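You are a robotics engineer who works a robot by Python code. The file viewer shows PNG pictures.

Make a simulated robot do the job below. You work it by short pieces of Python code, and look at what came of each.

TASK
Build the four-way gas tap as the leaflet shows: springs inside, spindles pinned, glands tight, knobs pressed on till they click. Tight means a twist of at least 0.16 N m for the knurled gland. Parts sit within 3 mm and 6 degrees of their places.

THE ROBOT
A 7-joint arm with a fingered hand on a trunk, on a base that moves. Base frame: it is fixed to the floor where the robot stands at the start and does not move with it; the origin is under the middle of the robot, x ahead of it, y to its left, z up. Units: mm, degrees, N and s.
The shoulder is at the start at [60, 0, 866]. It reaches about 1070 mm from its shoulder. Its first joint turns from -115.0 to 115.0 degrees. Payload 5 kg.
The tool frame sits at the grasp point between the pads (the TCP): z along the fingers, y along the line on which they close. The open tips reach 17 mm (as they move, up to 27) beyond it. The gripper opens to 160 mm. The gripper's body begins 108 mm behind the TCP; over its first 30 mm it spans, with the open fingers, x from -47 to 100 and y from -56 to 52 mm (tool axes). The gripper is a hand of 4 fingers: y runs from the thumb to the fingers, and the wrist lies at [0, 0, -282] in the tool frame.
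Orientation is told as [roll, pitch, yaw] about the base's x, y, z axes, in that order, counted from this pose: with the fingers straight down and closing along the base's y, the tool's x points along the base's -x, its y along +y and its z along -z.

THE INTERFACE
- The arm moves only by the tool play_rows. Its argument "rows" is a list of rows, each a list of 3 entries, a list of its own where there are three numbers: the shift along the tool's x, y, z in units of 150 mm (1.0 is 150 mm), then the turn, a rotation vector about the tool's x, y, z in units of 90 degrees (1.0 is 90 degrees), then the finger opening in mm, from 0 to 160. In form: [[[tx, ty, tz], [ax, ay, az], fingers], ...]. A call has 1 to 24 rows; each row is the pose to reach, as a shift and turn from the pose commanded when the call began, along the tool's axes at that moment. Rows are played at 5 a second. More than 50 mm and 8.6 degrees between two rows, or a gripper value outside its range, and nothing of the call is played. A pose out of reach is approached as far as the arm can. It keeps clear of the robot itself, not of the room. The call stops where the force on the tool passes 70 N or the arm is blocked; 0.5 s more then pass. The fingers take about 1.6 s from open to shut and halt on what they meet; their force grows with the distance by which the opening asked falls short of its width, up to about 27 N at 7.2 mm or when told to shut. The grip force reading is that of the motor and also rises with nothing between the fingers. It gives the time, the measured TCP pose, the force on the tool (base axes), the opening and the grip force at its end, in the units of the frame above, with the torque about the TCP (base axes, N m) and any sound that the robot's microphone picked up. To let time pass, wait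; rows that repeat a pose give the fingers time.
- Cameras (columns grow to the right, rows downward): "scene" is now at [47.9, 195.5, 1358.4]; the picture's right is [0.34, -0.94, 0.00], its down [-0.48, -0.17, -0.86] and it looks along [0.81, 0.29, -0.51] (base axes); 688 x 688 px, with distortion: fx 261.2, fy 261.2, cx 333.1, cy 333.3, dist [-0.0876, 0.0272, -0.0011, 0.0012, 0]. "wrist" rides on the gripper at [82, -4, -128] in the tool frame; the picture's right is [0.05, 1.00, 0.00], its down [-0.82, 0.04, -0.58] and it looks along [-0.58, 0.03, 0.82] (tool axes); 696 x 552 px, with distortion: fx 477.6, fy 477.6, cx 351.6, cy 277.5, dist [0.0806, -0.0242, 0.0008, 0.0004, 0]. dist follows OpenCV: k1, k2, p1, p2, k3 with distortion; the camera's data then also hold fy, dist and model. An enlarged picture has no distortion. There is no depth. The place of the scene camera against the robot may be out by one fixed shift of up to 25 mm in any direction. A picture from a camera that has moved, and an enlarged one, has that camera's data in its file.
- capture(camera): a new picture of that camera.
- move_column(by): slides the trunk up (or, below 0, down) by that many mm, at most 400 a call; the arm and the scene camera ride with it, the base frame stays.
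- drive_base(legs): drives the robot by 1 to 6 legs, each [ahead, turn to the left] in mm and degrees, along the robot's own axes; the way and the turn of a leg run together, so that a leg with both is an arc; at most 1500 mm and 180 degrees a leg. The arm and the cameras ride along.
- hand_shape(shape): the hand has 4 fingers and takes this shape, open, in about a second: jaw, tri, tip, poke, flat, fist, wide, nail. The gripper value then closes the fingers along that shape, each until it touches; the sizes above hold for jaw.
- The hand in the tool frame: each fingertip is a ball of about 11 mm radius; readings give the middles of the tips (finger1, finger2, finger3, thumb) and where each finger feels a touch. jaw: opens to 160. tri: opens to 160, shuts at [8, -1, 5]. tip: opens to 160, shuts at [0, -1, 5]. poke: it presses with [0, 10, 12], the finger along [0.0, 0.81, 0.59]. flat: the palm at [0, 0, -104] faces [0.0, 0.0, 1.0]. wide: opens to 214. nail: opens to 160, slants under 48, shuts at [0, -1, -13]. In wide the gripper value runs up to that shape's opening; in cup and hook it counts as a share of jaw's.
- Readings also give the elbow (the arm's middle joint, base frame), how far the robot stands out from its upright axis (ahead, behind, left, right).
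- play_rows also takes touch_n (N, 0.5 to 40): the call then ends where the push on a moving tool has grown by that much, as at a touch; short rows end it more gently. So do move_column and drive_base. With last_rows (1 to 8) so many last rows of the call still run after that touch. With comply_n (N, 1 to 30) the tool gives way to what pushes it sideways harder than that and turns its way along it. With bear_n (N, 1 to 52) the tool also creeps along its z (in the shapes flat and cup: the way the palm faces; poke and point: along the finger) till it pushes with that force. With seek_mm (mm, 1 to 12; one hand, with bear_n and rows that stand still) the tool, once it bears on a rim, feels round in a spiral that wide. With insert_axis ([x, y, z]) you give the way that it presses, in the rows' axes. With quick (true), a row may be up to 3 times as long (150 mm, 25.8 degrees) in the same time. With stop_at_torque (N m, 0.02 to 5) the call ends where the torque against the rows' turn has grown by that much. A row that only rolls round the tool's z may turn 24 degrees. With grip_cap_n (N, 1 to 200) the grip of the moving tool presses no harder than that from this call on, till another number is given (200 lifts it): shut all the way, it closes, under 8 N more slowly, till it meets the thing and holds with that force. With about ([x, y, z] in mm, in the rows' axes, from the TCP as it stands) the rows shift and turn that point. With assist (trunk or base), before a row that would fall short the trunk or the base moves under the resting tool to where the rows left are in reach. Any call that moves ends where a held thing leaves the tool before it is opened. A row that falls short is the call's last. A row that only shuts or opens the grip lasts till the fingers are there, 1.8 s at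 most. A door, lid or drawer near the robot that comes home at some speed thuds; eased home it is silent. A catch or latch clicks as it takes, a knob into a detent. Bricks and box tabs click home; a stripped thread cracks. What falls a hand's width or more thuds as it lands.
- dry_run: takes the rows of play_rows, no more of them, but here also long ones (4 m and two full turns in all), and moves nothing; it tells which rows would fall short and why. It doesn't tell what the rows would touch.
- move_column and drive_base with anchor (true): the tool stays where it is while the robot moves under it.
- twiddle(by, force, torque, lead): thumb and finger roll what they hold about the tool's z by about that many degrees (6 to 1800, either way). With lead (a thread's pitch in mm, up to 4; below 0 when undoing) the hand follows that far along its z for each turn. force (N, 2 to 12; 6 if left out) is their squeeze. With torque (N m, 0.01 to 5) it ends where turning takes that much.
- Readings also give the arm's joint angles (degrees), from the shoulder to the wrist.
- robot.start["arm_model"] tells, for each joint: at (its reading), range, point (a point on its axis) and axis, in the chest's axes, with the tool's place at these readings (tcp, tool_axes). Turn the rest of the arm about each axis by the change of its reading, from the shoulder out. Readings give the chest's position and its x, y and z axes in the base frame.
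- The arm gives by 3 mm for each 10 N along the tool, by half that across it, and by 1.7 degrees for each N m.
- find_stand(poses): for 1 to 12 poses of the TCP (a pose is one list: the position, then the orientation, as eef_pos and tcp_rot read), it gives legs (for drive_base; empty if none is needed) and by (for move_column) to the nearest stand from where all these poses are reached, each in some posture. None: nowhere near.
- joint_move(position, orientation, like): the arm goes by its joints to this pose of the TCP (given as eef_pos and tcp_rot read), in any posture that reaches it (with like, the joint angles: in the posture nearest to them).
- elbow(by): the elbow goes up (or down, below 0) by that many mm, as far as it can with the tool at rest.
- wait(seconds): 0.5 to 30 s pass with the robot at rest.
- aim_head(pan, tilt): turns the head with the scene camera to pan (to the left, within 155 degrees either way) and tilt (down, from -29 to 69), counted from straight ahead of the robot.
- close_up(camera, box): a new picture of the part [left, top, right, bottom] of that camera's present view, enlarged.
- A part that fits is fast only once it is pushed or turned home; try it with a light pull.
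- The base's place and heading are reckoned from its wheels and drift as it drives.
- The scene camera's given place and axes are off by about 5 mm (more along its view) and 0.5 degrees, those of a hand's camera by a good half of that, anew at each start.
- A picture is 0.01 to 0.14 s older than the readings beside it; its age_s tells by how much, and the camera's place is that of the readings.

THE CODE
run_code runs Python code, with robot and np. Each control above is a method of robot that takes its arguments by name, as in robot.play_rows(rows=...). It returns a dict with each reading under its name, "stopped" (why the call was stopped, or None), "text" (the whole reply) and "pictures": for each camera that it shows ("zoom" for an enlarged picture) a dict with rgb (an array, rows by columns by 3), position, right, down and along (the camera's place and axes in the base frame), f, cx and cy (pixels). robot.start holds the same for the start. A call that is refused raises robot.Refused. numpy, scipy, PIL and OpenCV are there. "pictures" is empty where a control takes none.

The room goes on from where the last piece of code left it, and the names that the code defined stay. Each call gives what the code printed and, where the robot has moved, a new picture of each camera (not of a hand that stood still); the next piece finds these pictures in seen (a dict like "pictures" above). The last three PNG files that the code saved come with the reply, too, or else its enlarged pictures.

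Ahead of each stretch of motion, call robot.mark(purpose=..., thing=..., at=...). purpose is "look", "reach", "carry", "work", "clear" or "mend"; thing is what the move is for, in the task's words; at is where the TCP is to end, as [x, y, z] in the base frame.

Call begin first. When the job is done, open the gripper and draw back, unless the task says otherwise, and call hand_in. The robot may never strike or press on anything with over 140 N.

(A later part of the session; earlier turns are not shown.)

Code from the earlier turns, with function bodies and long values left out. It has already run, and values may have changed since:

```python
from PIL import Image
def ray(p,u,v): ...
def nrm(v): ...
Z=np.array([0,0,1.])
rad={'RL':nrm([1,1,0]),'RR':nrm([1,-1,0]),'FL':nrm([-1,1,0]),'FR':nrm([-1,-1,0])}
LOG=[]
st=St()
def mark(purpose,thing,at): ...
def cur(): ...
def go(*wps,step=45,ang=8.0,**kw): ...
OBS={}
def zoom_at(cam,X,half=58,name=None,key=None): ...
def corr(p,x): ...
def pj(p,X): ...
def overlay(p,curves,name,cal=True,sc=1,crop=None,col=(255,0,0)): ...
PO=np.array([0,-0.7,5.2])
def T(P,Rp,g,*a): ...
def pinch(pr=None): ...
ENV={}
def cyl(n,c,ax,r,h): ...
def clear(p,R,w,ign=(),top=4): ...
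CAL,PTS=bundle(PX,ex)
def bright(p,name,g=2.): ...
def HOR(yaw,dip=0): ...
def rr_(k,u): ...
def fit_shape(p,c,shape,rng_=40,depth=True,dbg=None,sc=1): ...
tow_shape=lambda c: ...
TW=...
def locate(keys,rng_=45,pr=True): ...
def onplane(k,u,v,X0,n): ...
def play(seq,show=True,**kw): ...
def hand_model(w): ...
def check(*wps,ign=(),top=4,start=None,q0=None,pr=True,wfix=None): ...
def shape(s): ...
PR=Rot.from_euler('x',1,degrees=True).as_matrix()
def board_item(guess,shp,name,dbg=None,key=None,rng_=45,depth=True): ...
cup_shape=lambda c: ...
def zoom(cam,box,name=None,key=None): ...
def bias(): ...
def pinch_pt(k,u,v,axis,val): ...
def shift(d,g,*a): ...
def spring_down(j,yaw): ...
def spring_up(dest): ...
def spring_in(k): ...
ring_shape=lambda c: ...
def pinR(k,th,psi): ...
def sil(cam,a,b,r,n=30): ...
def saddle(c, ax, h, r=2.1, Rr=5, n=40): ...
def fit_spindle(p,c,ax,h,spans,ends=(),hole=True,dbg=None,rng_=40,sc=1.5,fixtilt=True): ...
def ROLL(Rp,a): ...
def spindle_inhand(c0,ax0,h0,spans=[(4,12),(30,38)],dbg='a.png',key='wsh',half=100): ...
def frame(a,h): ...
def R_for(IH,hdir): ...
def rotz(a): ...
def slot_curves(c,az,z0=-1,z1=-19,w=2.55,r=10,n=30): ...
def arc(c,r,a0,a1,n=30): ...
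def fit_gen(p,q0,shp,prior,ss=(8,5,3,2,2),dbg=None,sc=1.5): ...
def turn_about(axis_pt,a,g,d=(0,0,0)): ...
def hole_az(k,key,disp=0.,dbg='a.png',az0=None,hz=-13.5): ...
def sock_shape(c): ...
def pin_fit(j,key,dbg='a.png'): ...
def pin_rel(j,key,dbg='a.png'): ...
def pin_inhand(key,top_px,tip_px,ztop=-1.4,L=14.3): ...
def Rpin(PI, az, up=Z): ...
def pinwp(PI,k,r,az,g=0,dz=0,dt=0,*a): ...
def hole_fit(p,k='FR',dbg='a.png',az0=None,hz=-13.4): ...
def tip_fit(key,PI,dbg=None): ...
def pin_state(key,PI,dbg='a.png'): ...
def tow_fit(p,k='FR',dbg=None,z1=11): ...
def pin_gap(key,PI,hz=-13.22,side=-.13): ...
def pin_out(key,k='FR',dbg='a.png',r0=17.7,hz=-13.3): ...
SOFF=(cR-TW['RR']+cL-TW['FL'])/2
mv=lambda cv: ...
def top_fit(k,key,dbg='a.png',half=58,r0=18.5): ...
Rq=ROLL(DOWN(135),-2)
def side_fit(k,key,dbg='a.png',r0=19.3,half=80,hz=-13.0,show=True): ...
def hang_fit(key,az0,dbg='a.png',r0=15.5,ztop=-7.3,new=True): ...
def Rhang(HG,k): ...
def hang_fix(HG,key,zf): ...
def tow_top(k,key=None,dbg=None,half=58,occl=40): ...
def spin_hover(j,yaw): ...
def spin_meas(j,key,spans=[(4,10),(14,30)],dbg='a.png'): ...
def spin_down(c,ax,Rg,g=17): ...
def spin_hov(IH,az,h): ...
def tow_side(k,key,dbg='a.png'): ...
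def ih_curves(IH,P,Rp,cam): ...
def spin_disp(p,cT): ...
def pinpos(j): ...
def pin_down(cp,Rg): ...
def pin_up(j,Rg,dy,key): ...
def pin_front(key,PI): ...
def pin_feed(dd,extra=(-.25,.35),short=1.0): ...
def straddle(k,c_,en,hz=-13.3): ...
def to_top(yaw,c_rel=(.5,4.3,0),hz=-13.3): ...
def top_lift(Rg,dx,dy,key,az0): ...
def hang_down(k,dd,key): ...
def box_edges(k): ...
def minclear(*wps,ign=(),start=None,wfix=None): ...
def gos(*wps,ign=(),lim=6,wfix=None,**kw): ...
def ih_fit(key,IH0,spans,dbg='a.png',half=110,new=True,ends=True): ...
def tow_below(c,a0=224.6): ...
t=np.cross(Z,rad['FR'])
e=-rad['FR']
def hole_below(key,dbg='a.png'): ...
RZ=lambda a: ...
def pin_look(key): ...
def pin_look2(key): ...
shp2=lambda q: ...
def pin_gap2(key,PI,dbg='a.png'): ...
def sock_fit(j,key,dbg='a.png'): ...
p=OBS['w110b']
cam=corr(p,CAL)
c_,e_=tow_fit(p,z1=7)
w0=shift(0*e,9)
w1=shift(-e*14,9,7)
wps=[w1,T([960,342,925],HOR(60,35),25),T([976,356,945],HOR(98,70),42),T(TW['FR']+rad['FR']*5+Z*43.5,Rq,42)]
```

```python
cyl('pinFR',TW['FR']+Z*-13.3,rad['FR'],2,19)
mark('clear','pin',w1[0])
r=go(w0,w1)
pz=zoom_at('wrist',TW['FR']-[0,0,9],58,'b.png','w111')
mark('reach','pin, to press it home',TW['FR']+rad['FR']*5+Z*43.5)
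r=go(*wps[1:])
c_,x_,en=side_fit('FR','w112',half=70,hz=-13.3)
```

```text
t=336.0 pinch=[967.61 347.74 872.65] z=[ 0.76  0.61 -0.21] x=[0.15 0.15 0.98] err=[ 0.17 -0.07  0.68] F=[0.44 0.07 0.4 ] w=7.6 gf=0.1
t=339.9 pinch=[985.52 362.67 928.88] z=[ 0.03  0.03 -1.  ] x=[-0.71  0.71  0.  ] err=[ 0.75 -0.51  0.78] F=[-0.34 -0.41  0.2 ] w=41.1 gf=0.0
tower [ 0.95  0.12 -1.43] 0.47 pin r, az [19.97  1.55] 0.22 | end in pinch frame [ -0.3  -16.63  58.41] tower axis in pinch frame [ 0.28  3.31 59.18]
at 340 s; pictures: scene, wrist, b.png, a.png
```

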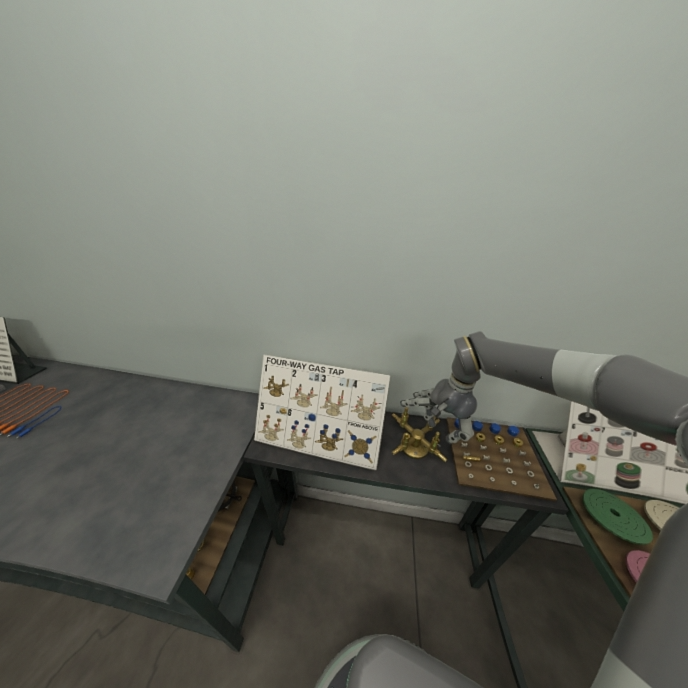

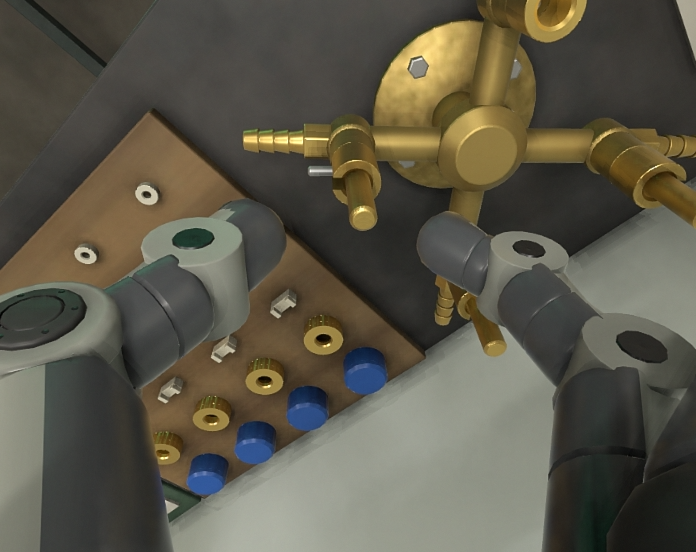

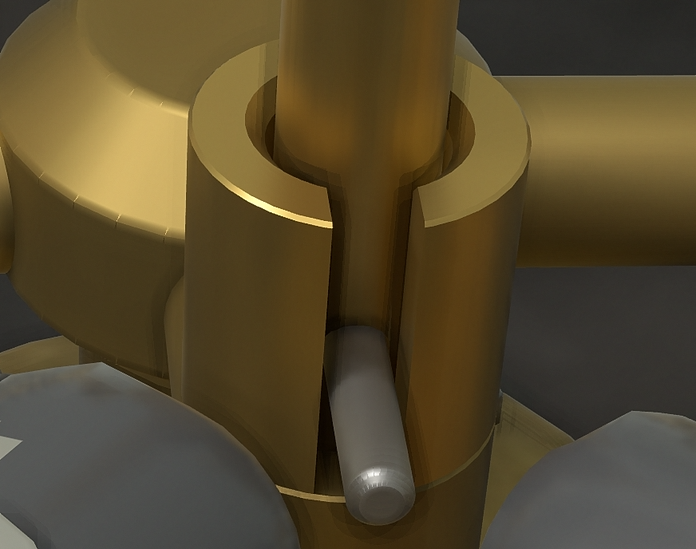

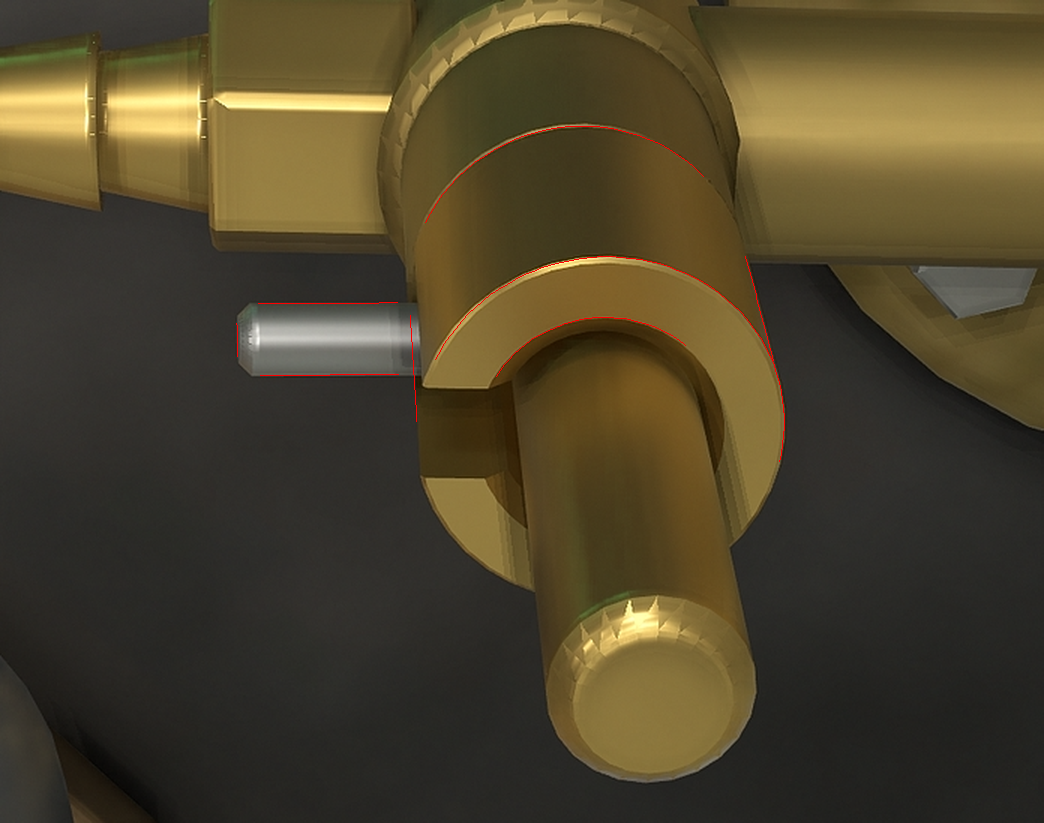

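```python
r=straddle('FR',c_,en)
c_,x_,en=side_fit('FR','w113',half=80,hz=-13.3)
print(st.r['fingertips'])
```

```text
t=342.7 pinch=[987.04 364.02 869.09] z=[ 0.03  0.03 -1.  ] x=[-0.7   0.71  0.  ] err=[ 1.31 -0.01  0.1 ] F=[-0.16 -0.16 -0.3 ] w=41.1 gf=0.1
tower [ 1.05  0.75 -1.14] 0.5 pin r, az [20.08  2.03] 0.28 | end in pinch frame [ -0.04 -15.96  -1.69] tower axis in pinch frame [ 0.82  4.09 -0.9 ]
[[30.8, 123.8, -13.7], [-0.1, 31.3, 6.6], [-30.4, 125.6, -14.7], [-0.2, -33.9, 4.2]]
at 343 s; pictures: scene, wrist, a.png
```

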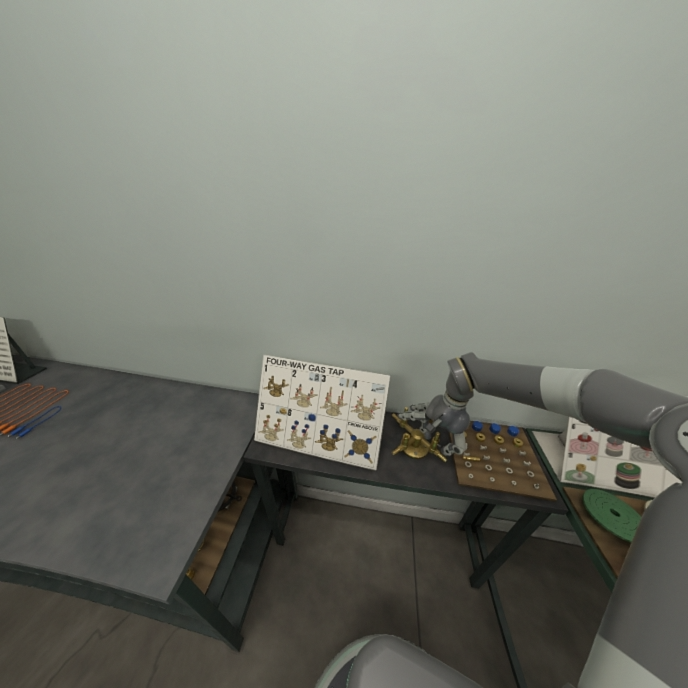

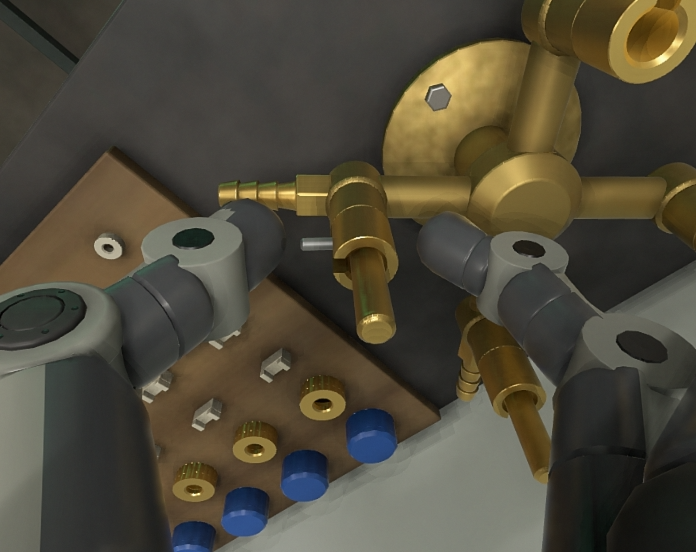

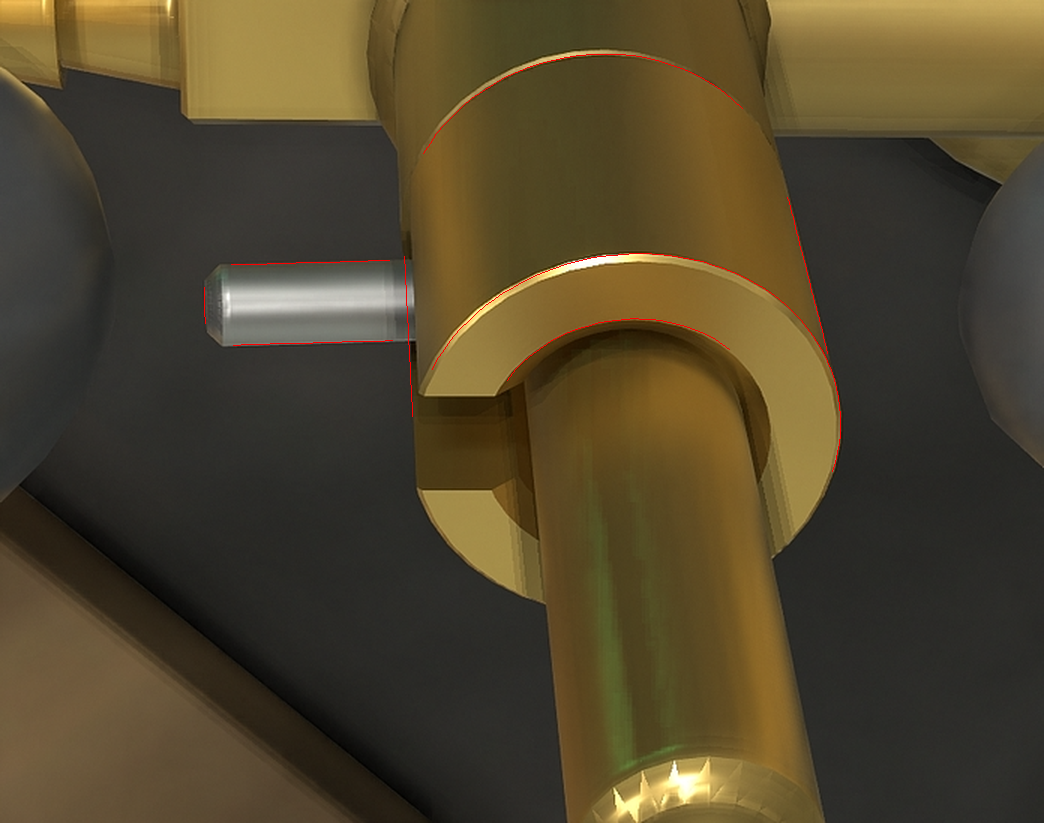

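```python
import linecache
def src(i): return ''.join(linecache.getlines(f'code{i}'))
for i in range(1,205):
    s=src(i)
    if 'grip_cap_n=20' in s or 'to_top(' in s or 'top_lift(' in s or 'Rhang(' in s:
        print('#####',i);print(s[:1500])
```

```text
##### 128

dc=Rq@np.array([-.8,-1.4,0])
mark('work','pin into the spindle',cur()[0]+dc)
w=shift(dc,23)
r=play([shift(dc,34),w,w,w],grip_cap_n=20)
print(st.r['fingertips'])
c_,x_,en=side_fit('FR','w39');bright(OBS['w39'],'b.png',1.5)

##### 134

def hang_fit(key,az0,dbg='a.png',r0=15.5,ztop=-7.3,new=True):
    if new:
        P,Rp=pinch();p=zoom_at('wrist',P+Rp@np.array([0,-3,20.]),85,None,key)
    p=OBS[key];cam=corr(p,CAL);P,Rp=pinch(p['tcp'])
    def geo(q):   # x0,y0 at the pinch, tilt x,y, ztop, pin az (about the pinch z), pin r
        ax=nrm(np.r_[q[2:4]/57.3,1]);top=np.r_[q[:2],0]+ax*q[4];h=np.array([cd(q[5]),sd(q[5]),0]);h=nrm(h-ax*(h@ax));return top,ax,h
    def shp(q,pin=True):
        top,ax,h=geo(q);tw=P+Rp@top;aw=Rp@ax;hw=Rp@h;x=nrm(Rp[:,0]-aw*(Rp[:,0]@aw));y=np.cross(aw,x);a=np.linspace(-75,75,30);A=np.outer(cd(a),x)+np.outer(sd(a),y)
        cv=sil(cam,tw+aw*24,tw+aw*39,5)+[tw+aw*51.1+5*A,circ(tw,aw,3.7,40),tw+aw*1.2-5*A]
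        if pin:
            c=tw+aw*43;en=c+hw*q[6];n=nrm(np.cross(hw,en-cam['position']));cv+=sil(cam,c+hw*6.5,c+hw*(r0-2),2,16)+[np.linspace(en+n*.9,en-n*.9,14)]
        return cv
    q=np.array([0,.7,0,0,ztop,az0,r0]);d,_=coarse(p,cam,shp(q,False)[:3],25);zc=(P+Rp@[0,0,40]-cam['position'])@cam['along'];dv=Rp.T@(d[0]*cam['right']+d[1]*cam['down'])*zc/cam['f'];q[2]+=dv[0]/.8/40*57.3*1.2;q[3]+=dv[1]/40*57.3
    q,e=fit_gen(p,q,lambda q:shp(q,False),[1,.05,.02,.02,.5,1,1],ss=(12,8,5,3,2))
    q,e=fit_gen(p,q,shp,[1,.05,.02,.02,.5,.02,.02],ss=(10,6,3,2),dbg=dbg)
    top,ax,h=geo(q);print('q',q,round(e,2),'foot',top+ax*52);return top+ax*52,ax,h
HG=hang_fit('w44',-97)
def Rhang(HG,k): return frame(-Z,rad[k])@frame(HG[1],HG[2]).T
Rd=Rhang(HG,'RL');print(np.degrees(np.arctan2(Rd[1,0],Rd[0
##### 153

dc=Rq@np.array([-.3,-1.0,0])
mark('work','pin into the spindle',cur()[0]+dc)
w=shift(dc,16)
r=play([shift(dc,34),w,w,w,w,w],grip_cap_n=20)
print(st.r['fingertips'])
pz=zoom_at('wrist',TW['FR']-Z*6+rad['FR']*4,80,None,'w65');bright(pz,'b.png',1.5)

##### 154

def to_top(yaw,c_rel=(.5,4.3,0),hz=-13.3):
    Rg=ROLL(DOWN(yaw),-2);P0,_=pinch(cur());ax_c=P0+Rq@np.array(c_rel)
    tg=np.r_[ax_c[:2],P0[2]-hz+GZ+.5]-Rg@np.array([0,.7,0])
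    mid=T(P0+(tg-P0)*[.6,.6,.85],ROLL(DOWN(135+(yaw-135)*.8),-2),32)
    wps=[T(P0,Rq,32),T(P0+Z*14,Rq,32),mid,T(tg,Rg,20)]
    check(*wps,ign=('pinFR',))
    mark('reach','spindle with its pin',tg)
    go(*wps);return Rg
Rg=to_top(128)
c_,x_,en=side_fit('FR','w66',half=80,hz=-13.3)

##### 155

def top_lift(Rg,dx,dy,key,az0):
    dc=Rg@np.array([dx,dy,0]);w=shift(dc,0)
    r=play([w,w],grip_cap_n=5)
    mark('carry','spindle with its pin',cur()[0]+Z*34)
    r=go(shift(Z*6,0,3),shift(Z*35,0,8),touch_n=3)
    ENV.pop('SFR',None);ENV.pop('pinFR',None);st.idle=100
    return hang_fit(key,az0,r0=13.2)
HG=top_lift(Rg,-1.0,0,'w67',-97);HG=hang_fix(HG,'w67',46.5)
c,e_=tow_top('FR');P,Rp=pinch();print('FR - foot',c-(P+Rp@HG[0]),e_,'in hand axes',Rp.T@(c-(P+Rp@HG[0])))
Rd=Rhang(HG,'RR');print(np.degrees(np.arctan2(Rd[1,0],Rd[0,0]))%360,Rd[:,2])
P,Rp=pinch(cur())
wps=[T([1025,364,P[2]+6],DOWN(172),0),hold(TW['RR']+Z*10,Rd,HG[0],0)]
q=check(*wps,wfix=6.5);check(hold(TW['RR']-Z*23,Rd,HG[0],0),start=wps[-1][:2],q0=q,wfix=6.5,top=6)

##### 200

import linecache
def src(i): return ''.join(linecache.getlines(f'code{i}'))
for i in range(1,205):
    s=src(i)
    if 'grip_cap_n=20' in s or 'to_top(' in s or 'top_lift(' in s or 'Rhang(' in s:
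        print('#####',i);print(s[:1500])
at 343 s; pictures: none, as the robot has not moved
```

```python
dc=Rq@np.array([0.1,-1.0,-0.8])
mark('work','pin into the spindle',cur()[0]+dc)
w=shift(dc,16)
r=play([shift(dc,34),w,w,w,w,w],grip_cap_n=20)
print(st.r['fingertips'], r['text'][-600:])
pz=zoom_at('wrist',TW['FR']-Z*6+rad['FR']*4,80,None,'w114');bright(pz,'b.png',1.5)
```

```text
t=348.7 pinch=[985.8  364.88 869.17] z=[ 0.03  0.03 -1.  ] x=[-0.7   0.71  0.  ] err=[ 0.85  1.49 -0.58] F=[ 3.06  0.38 -2.  ] w=28.2 gf=20.6
   | mean force: [2.15, 1.1, -1.5]
   | touch: [-, [0.5, 14.7, 3.6], -, [1.5, -14.0, -1.2]]
[[29.5, 94.7, 5.2], [-0.1, 20.9, 4.8], [-30.1, 95.0, 4.2], [-0.4, -23.8, 2.4]] force: 20.6
shape: tip
fingertips: [[29.5, 94.7, 5.2], [-0.1, 20.9, 4.8], [-30.1, 95.0, 4.2], [-0.4, -23.8, 2.4]]
touch: [-, [0.5, 14.7, 3.6], -, [1.5, -14.0, -1.2]]
joint angles: [35.7, 44.8, 56.7, 99.7, -59.7, 66.4, -36.1]
elbow: [549.8, 400.1, 1325.4]
joints allow a turn about the tool's z of: [340.0, -140.0]
trunk travel left (down, up): [-676.0, 314.0]
robot x, y, heading: [220.7, 492.1, 8.8]
stands out: [722.0, 302.0, 345.0, 345.0]
chest position: [218.3, 492.1, 1067.8]
chest axes: [[0.9882, 0.1533, -0.0004], [-0.1533, 0.9882, -0.0001], [0.0004, 0.0002, 1.0]]
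head pan, tilt: [19.8, 30.9]
at 349 s; pictures: scene, wrist, b.png
```

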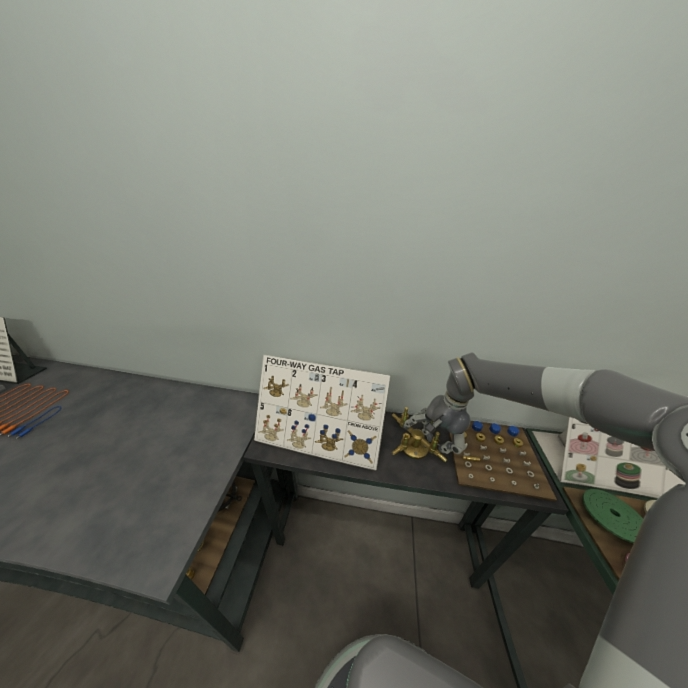

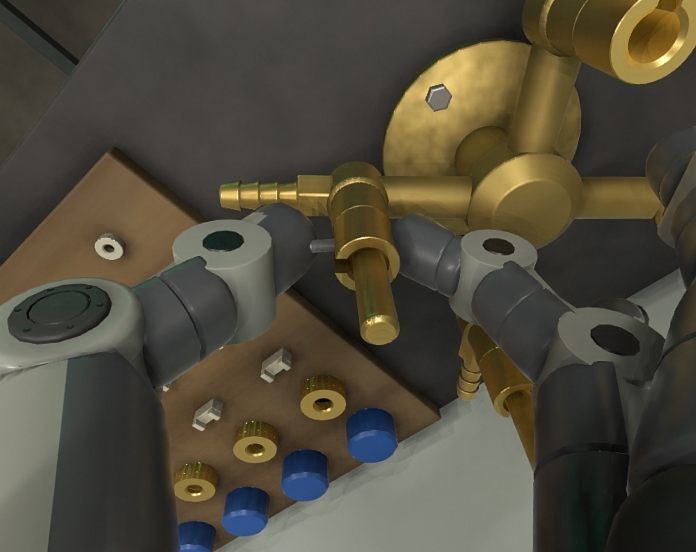

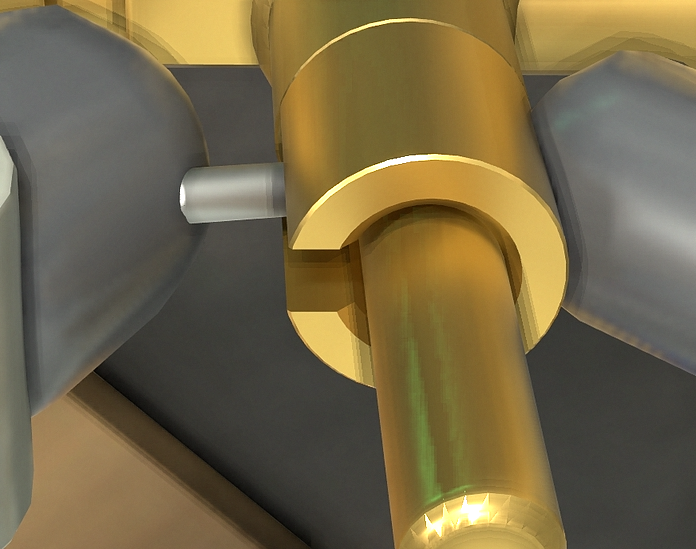

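```python
c_,x_,en=side_fit('FR','w115',half=80,hz=-13.3)
pz=zoom_at('wrist',TW['FR']-Z*13+rad['FR']*10,45,None,'w116');bright(pz,'b.png',1.8)
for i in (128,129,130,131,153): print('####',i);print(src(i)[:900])
for L in LOG:
    if L.get('grip force',0) and L['grip force']>12: print({k:L[k] for k in L if k in('time','opening','grip force','sound','touch','gripper opening')})
print(LOG[-1].keys())
```

```text
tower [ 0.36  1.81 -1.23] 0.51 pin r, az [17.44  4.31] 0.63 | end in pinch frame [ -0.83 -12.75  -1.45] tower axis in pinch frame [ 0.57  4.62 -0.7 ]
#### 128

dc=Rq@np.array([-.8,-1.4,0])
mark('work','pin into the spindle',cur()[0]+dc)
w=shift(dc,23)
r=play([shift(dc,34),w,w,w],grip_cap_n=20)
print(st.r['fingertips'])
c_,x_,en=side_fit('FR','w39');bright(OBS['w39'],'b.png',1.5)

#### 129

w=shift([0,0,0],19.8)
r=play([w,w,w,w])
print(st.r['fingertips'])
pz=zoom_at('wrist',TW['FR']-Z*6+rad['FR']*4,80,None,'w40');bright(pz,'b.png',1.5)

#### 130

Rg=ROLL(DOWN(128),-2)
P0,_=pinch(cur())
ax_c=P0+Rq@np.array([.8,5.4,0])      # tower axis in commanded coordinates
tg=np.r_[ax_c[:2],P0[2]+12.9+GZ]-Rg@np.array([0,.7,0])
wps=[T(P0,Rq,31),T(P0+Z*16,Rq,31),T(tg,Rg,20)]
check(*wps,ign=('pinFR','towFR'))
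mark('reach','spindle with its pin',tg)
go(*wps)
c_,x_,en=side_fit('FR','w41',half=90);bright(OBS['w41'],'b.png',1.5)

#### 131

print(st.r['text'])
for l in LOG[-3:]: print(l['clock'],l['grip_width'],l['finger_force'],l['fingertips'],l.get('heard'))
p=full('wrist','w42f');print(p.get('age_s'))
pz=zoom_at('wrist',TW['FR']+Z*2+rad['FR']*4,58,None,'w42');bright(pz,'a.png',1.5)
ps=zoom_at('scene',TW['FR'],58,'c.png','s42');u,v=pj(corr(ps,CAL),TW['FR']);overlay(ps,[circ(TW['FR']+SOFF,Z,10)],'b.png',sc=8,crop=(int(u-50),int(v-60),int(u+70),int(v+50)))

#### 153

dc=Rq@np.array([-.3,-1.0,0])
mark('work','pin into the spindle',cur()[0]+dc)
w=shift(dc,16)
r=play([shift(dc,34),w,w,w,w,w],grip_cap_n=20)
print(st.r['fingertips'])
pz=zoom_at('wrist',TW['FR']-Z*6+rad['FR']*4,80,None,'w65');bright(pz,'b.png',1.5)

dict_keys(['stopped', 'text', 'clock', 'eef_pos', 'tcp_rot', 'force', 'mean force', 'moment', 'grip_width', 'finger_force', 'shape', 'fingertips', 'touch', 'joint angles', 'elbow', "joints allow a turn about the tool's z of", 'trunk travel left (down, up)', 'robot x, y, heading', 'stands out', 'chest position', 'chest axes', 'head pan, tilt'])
at 353 s; pictures: a.png, b.png
```

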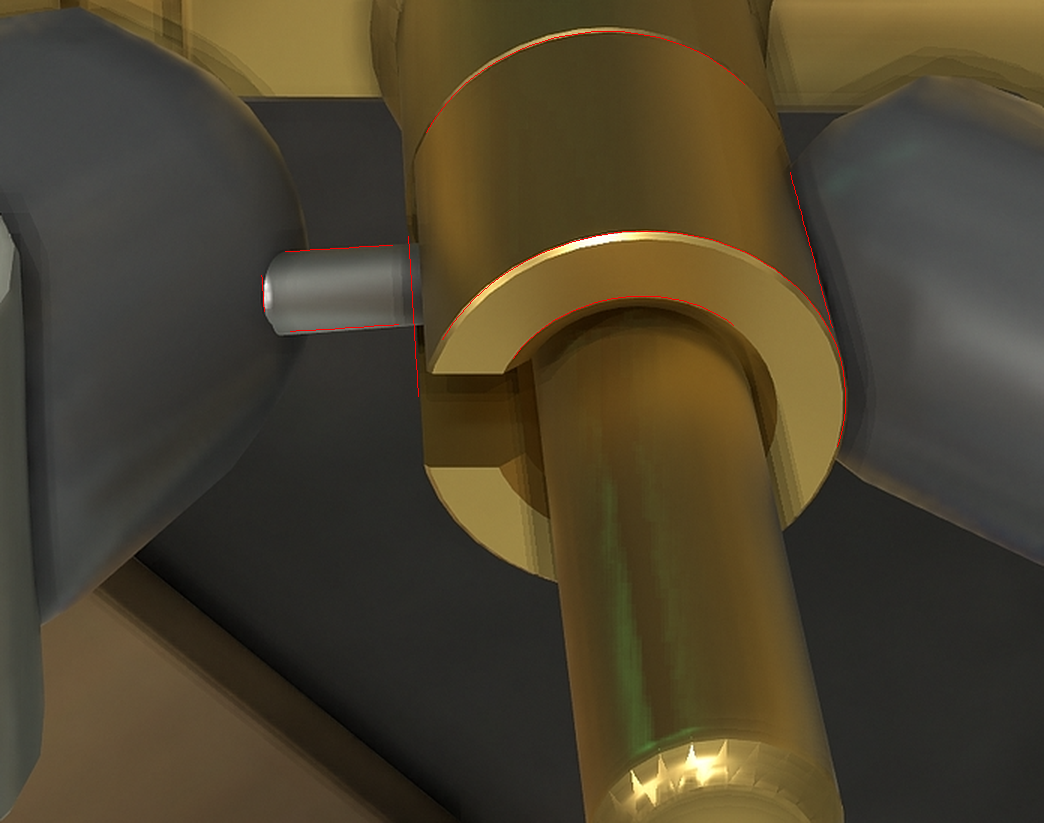

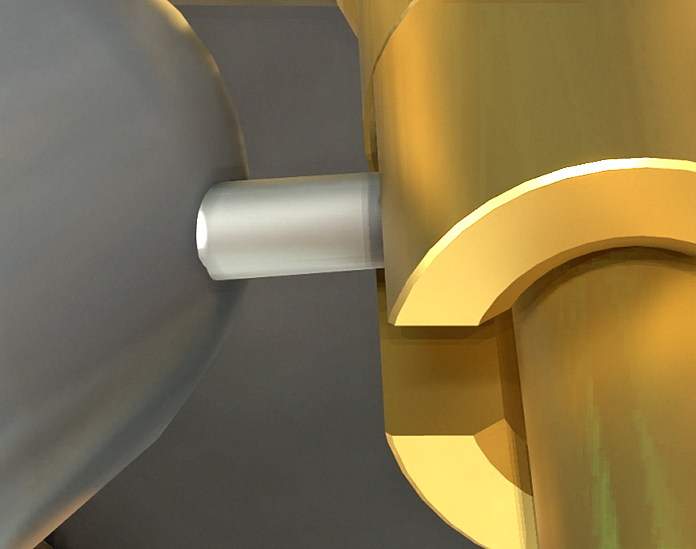

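```python
for l in LOG:
    if l['finger_force']>9: print(l['clock'],l['grip_width'],l['finger_force'],l['touch'],l.get('heard'),l['force'])
```

```text
197.1 25.6 11.7 [None, [1.3, 15.0, 4.8], None, [-0.2, -13.1, 2.6]] None [1.8, 2.1, -1.6]
200.7 23.7 15.4 [None, [0.8, 13.2, 5.2], None, [0.2, -12.1, 3.7]] None [2.1, 3.9, -1.2]
262.0 22.0 19.8 [None, [-0.2, 11.8, 5.7], None, [0.8, -11.2, 3.6]] snap [2.0, 4.6, -0.9]
Traceback (most recent call last):
  File "code203", line 3, in <module>
    if l['finger_force']>9: print(l['clock'],l['grip_width'],l['finger_force'],l['touch'],l.get('heard'),l['force'])
                                                                               ~^^^^^^^^^
KeyError: 'touch'
at 353 s; pictures: none, as the robot has not moved
```

```python
print(PO,PR)
ims=[np.clip(OBS[k]['rgb']*1.5,0,255).astype(np.uint8) for k in ('w39','w40','w65','w115')]
print([i.shape for i in ims])
Image.fromarray(np.vstack([np.hstack([ims[0][:549,:696],ims[1][:549,:696]]),np.hstack([ims[2][:549,:696],ims[3][:549,:696]])])).save('a.png')
for l in LOG:
    if l['finger_force']>9: print(l['clock'],l['grip_width'],l['finger_force'],l.get('touch'),l['fingertips'],l.get('heard'),l['force'])
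for k in ('w39','w40','w65','w115'):
    p=OBS[k];c,e_=tow_fit(p,z1=9) if 0 else (None,None)
    P,Rp=pinch(p['tcp']);print(k,P)
```

```text
[ 0.  -0.7  5.2] [[ 1.    0.    0.  ]
 [ 0.    1.   -0.02]
 [ 0.    0.02  1.  ]]
[(549, 696, 3), (549, 696, 3), (549, 696, 3), (549, 696, 3)]
197.1 25.6 11.7 [None, [1.3, 15.0, 4.8], None, [-0.2, -13.1, 2.6]] [[29.8, 98.7, 2.0], [0.1, 22.1, 5.5], [-30.0, 103.0, 2.2], [-0.4, -22.8, 2.9]] None [1.8, 2.1, -1.6]
200.7 23.7 15.4 [None, [0.8, 13.2, 5.2], None, [0.2, -12.1, 3.7]] [[30.8, 94.3, 3.7], [-0.3, 20.5, 5.6], [-30.0, 101.4, 2.3], [0.3, -22.3, 2.9]] None [2.1, 3.9, -1.2]
262.0 22.0 19.8 [None, [-0.2, 11.8, 5.7], None, [0.8, -11.2, 3.6]] [[30.0, 107.5, -0.5], [0.2, 20.3, 4.9], [-30.5, 93.8, 5.0], [-0.2, -20.5, 2.1]] snap [2.0, 4.6, -0.9]
265.0 21.8 10.8 None [[30.8, 123.1, -13.5], [0.1, 16.0, 3.6], [-31.1, 123.9, -13.9], [-0.3, -21.7, 3.2]] None [-0.7, 0.5, -0.1]
348.7 28.2 20.6 [None, [0.5, 14.7, 3.6], None, [1.5, -14.0, -1.2]] [[29.5, 94.7, 5.2], [-0.1, 20.9, 4.8], [-30.1, 95.0, 4.2], [-0.4, -23.8, 2.4]] None [2.8, 1.3, -2.0]
w39 [986.15 363.21 870.88]
w40 [986.55 363.49 870.91]
w65 [986.69 367.28 870.37]
w115 [985.79 364.88 869.17]
at 353 s; pictures: a.png
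```

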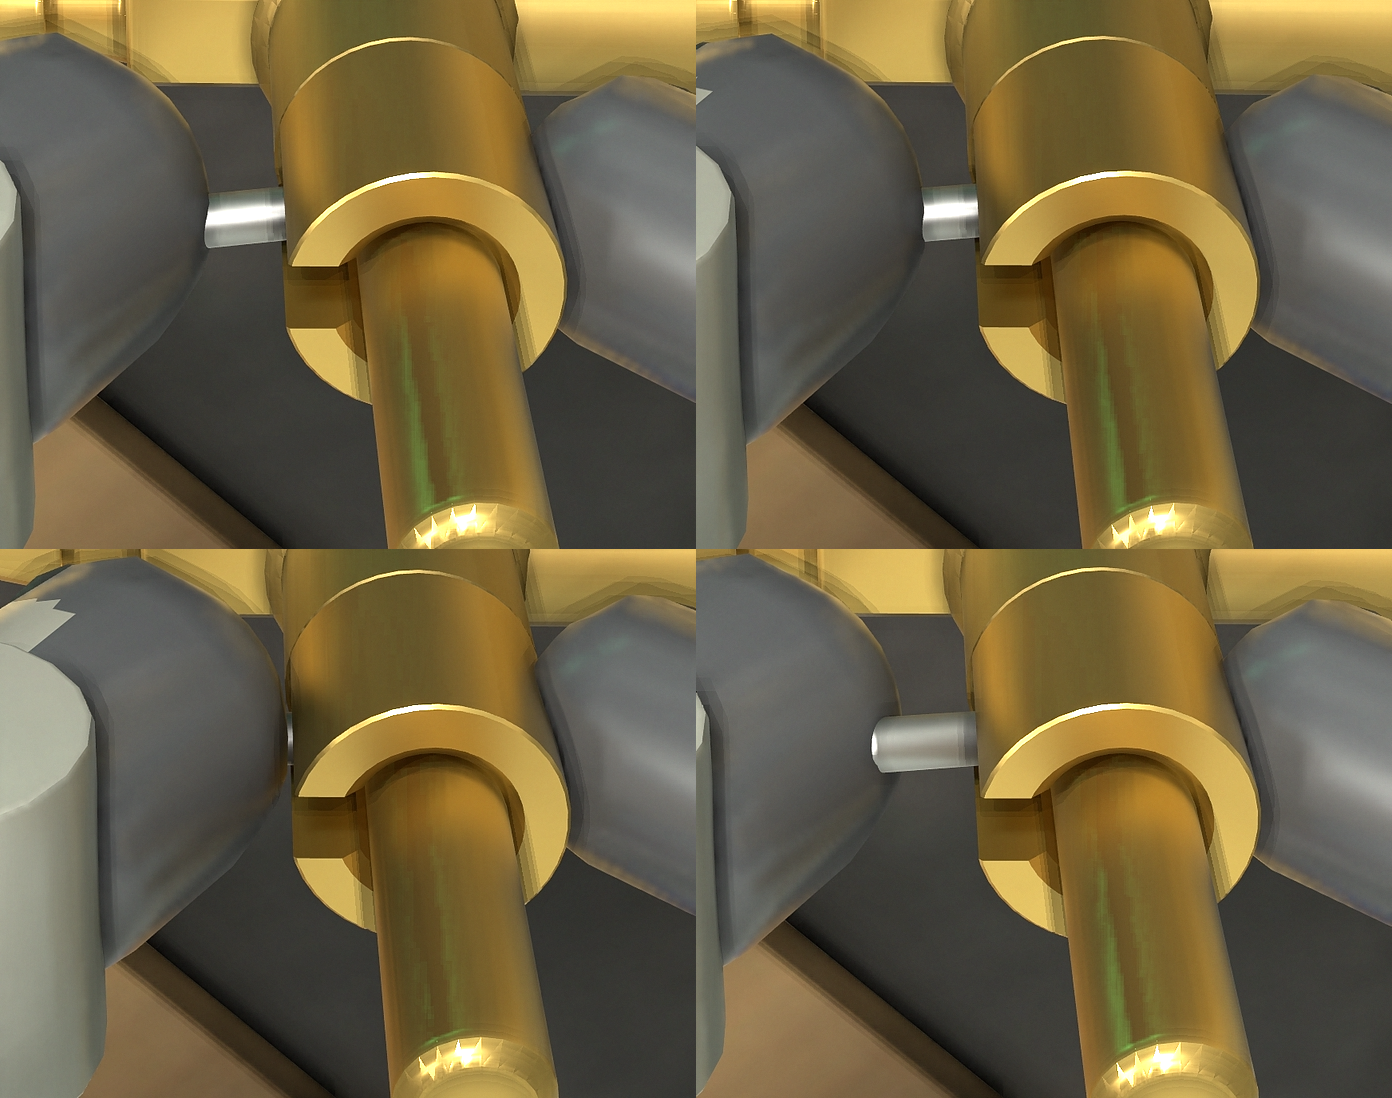

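```python
def tow_in(key,k='FR',hz=-13.3):
    p=OBS[key];cam=corr(p,CAL)
    vd=nrm(TW[k]-cam['position']);az=np.degrees(np.arctan2(-vd[1],-vd[0]));a0=np.degrees(np.arctan2(rad[k][1],rad[k][0]))
    ok=lambda a: abs((a-a0+180)%360-180)>22
    A=[a for a in np.arange(az-110,az+111,3) if ok(a)];runs=np.split(np.array(A),np.where(np.diff(A)>4)[0]+1)
    ts=lambda c:[arc(c-[0,0,.2],10,r_[0],r_[-1],len(r_)) for r_ in runs if len(r_)>3]+[arc(c,6.7,az-50,az+50),arc(c-Z*20,10,az-55,az+55)]+sil(cam,c-Z*3,c-Z*18,10)
    c,u,e,s=fit_shape(p,TW[k],ts,45);P,Rp=pinch(p['tcp']);return c,Rp.T@(c+Z*hz-P),e
for k in ('w38','w39','w40','w64','w65','w113','w115'):
    try: print(k,tow_in(k))
    except Exception as ex_: print(k,ex_)
pz=zoom_at('wrist',TW['FR']-Z*12+rad['FR']*12,28,None,'w117');bright(pz,'b.png',1.8)
pz=zoom_at('scene',TW['FR']-Z*12+rad['FR']*12,30,None,'s117');bright(pz,'a.png',1.8)
```

```text
w38 (array([990.18, 367.77, 883.69]), array([0.51, 5.25, 0.62]), 0.45891743005541613)
w39 (array([989.52, 367.74, 883.71]), array([0.84, 5.56, 0.68]), 0.38757478393044276)
w40 (array([989.64, 367.6 , 883.39]), array([0.74, 5.06, 1.02]), 0.46058177742559986)
w64 (array([988.29, 368.24, 884.97]), array([ 0.49,  3.5 , -0.21]), 0.2596458267229731)
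w65 (array([989.18, 369.04, 882.86]), array([-0.52,  2.97,  0.92]), 0.4690117832513302)
w113 (array([989.35, 367.45, 883.46]), array([ 0.82,  4.09, -0.9 ]), 0.49540559228857173)
w115 (array([988.66, 368.51, 883.37]), array([ 0.57,  4.62, -0.7 ]), 0.5139932242741707)
at 356 s; pictures: b.png, a.png
```

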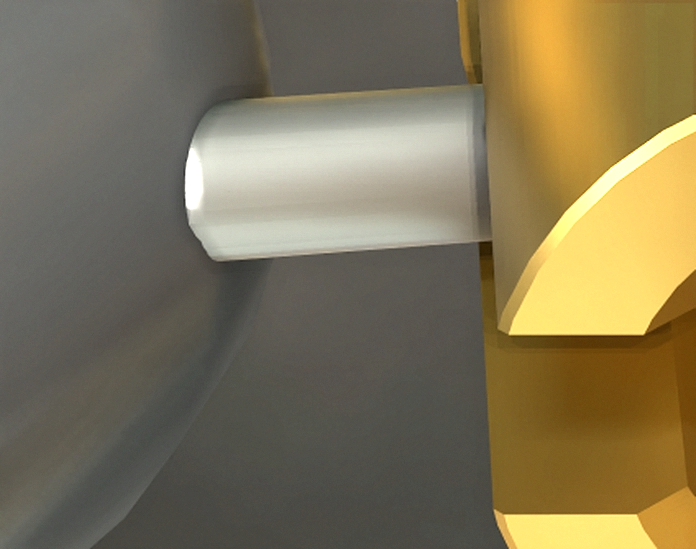

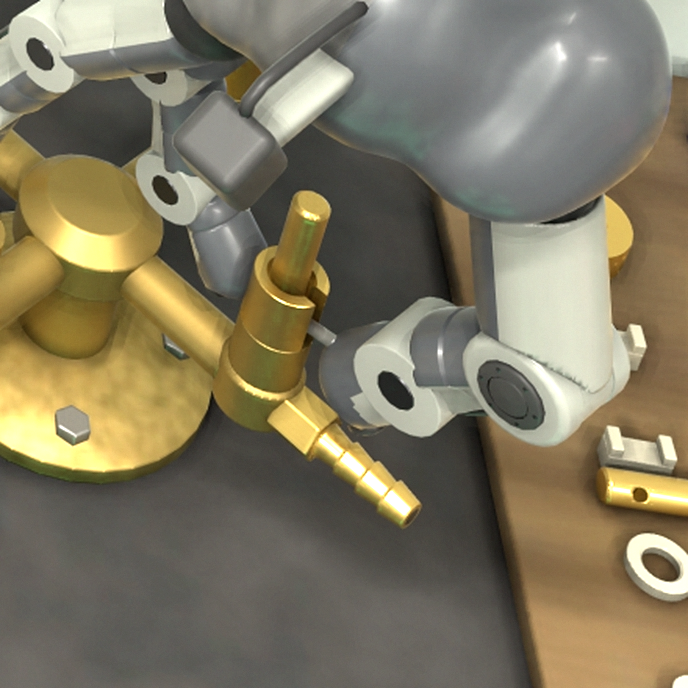

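```python
ps=OBS['s117'];cs=corr(ps,CAL);pw=OBS['w117'];cw=corr(pw,CAL)
cW,_,_=tow_in('w115')
# tower in the scene view
ts=lambda c:[arc(c-[0,0,.2],10,120,200,20),arc(c-Z*20,10,120,200,20)]+sil(cs,c-Z*3,c-Z*18,10)[:1]
cS=TW['FR']+SOFF
q,e_=fit_gen(ps,[0,0],lambda q:ts(cS+cs['right']*q[0]+cs['down']*q[1]),[.05,.05],ss=(14,8,5,3,2));cS=cS+cs['right']*q[0]+cs['down']*q[1];print(q,e_)
def pinl(c,a,up,dz,r0,r1):
    ax=nrm(rad['FR']+t*np.tan(np.radians(a))+Z*np.tan(np.radians(up)));o=c+Z*(-13.3+dz)+rad['FR']*4;return o+ax*(r0-4),o+ax*(r1-4)
cv=ts(cS)
for up,col in ((0,0),(18,0)):
    a,b_=pinl(cS,4 if up==0 else -4,up,0,10,18.3);cv+=sil(cs,a,b_,2)
u,v=pj(cs,cS-Z*13+rad['FR']*12)
overlay(ps,cv,'a.png',sc=6,crop=(int(u-90),int(v-90),int(u+60),int(v+70)))
```

```text
[-1.89 -0.9 ] 0.3919107025806881
at 356 s; pictures: a.png
```

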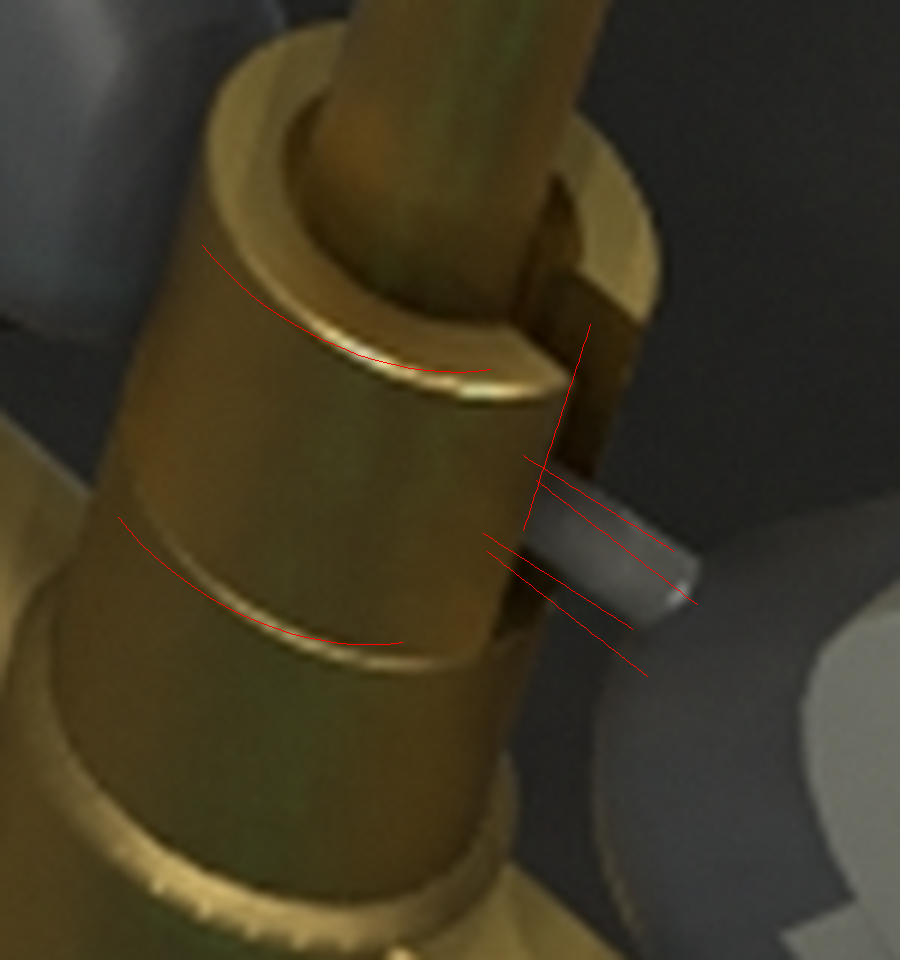

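```python
st.idle=95
d=Rq@np.array([-1.0,0,4.5])
print(clear(*shift(d,28)[:2],28,ign=('pinFR','towFR'),top=6))
print(ENV['armFR'],ENV['nutFR'],ENV['towbFR'])
```

```text
[(4.7, 'armFR', 'fingernail'), (6.8, 'nozFR', 'thumbnail'), (8.1, 'towbFR', 'fingernail'), (8.7, 'towRL', 'f1'), (8.8, 'nutFR', 'thumbtip'), (12.7, 'SRL', 'f1')]
(<function d_cyl at 0x7f69fe176b60>, array([1032.12,  410.5 ,  837.7 ]), array([-0.71, -0.71,  0.  ]), 9, 60) (<function d_cyl at 0x7f69fe176b60>, array([988.3, 366.7, 837.7]), array([-0.71, -0.71,  0.  ]), 8, 23) (<function d_cyl at 0x7f69fe176b60>, array([988.3, 366.7, 826.6]), array([0., 0., 1.]), 11.5, 21)
at 356 s; pictures: none, as the robot has not moved
```

```python
d=Rq@np.array([-0.8,0.4,4.2])
mark('mend','cocked pin',cur()[0]+d)
r=go(shift(d*.05,16),shift(d,16,1.2),grip_cap_n=6)
print(st.r['fingertips'])
pz=zoom_at('wrist',TW['FR']-Z*6+rad['FR']*4,80,None,'w118');bright(pz,'b.png',1.5)
print(tow_in('w118'))
def pin_side(key,ups=(0,),dbg='a.png',a=0):
    ps=zoom_at('scene',TW['FR']-Z*12+rad['FR']*12,30,None,key);cs=corr(ps,CAL)
    ts=lambda c:[arc(c-[0,0,.3],10,125,205,20),arc(c-Z*20,10,125,205,20)]+sil(cs,c-Z*3,c-Z*18,10)[1:]
    c0=TW['FR']+SOFF
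    q,e_=fit_gen(ps,[0,0],lambda q:ts(c0+cs['right']*q[0]+cs['down']*q[1]),[.05,.05],ss=(12,8,5,3,2));cS=c0+cs['right']*q[0]+cs['down']*q[1];print(q,e_)
    cv=ts(cS)
    for up in ups:
        a_,b_=pinl(cS,a,up,0,10,18.3);cv+=sil(cs,a_,b_,2)
    u,v=pj(cs,cS-Z*13+rad['FR']*12)
    overlay(ps,cv,dbg,sc=6,crop=(int(u-90),int(v-90),int(u+60),int(v+70)))
pin_side('s118')
```

```text
t=357.0 pinch=[986.05 364.5  865.87] z=[ 0.03  0.03 -1.  ] x=[-0.7   0.71  0.  ] err=[0.15 1.29 0.3 ] F=[2.77 1.1  1.9 ] w=28.5 gf=6.5
   | touch: [-, [1.5, 12.6, 3.5], -, [2.3, -14.9, -1.9]]
[[29.5, 94.7, 5.2], [-0.1, 20.9, 4.8], [-30.1, 95.0, 4.2], [-0.4, -25.4, 3.1]]
(array([988.13, 368.2 , 883.71]), array([ 1.22,  4.41, -4.37]), 0.4326890383606721)
[0.51 0.42] 0.2499918503381524
at 358 s; pictures: scene, wrist, b.png, a.png
```

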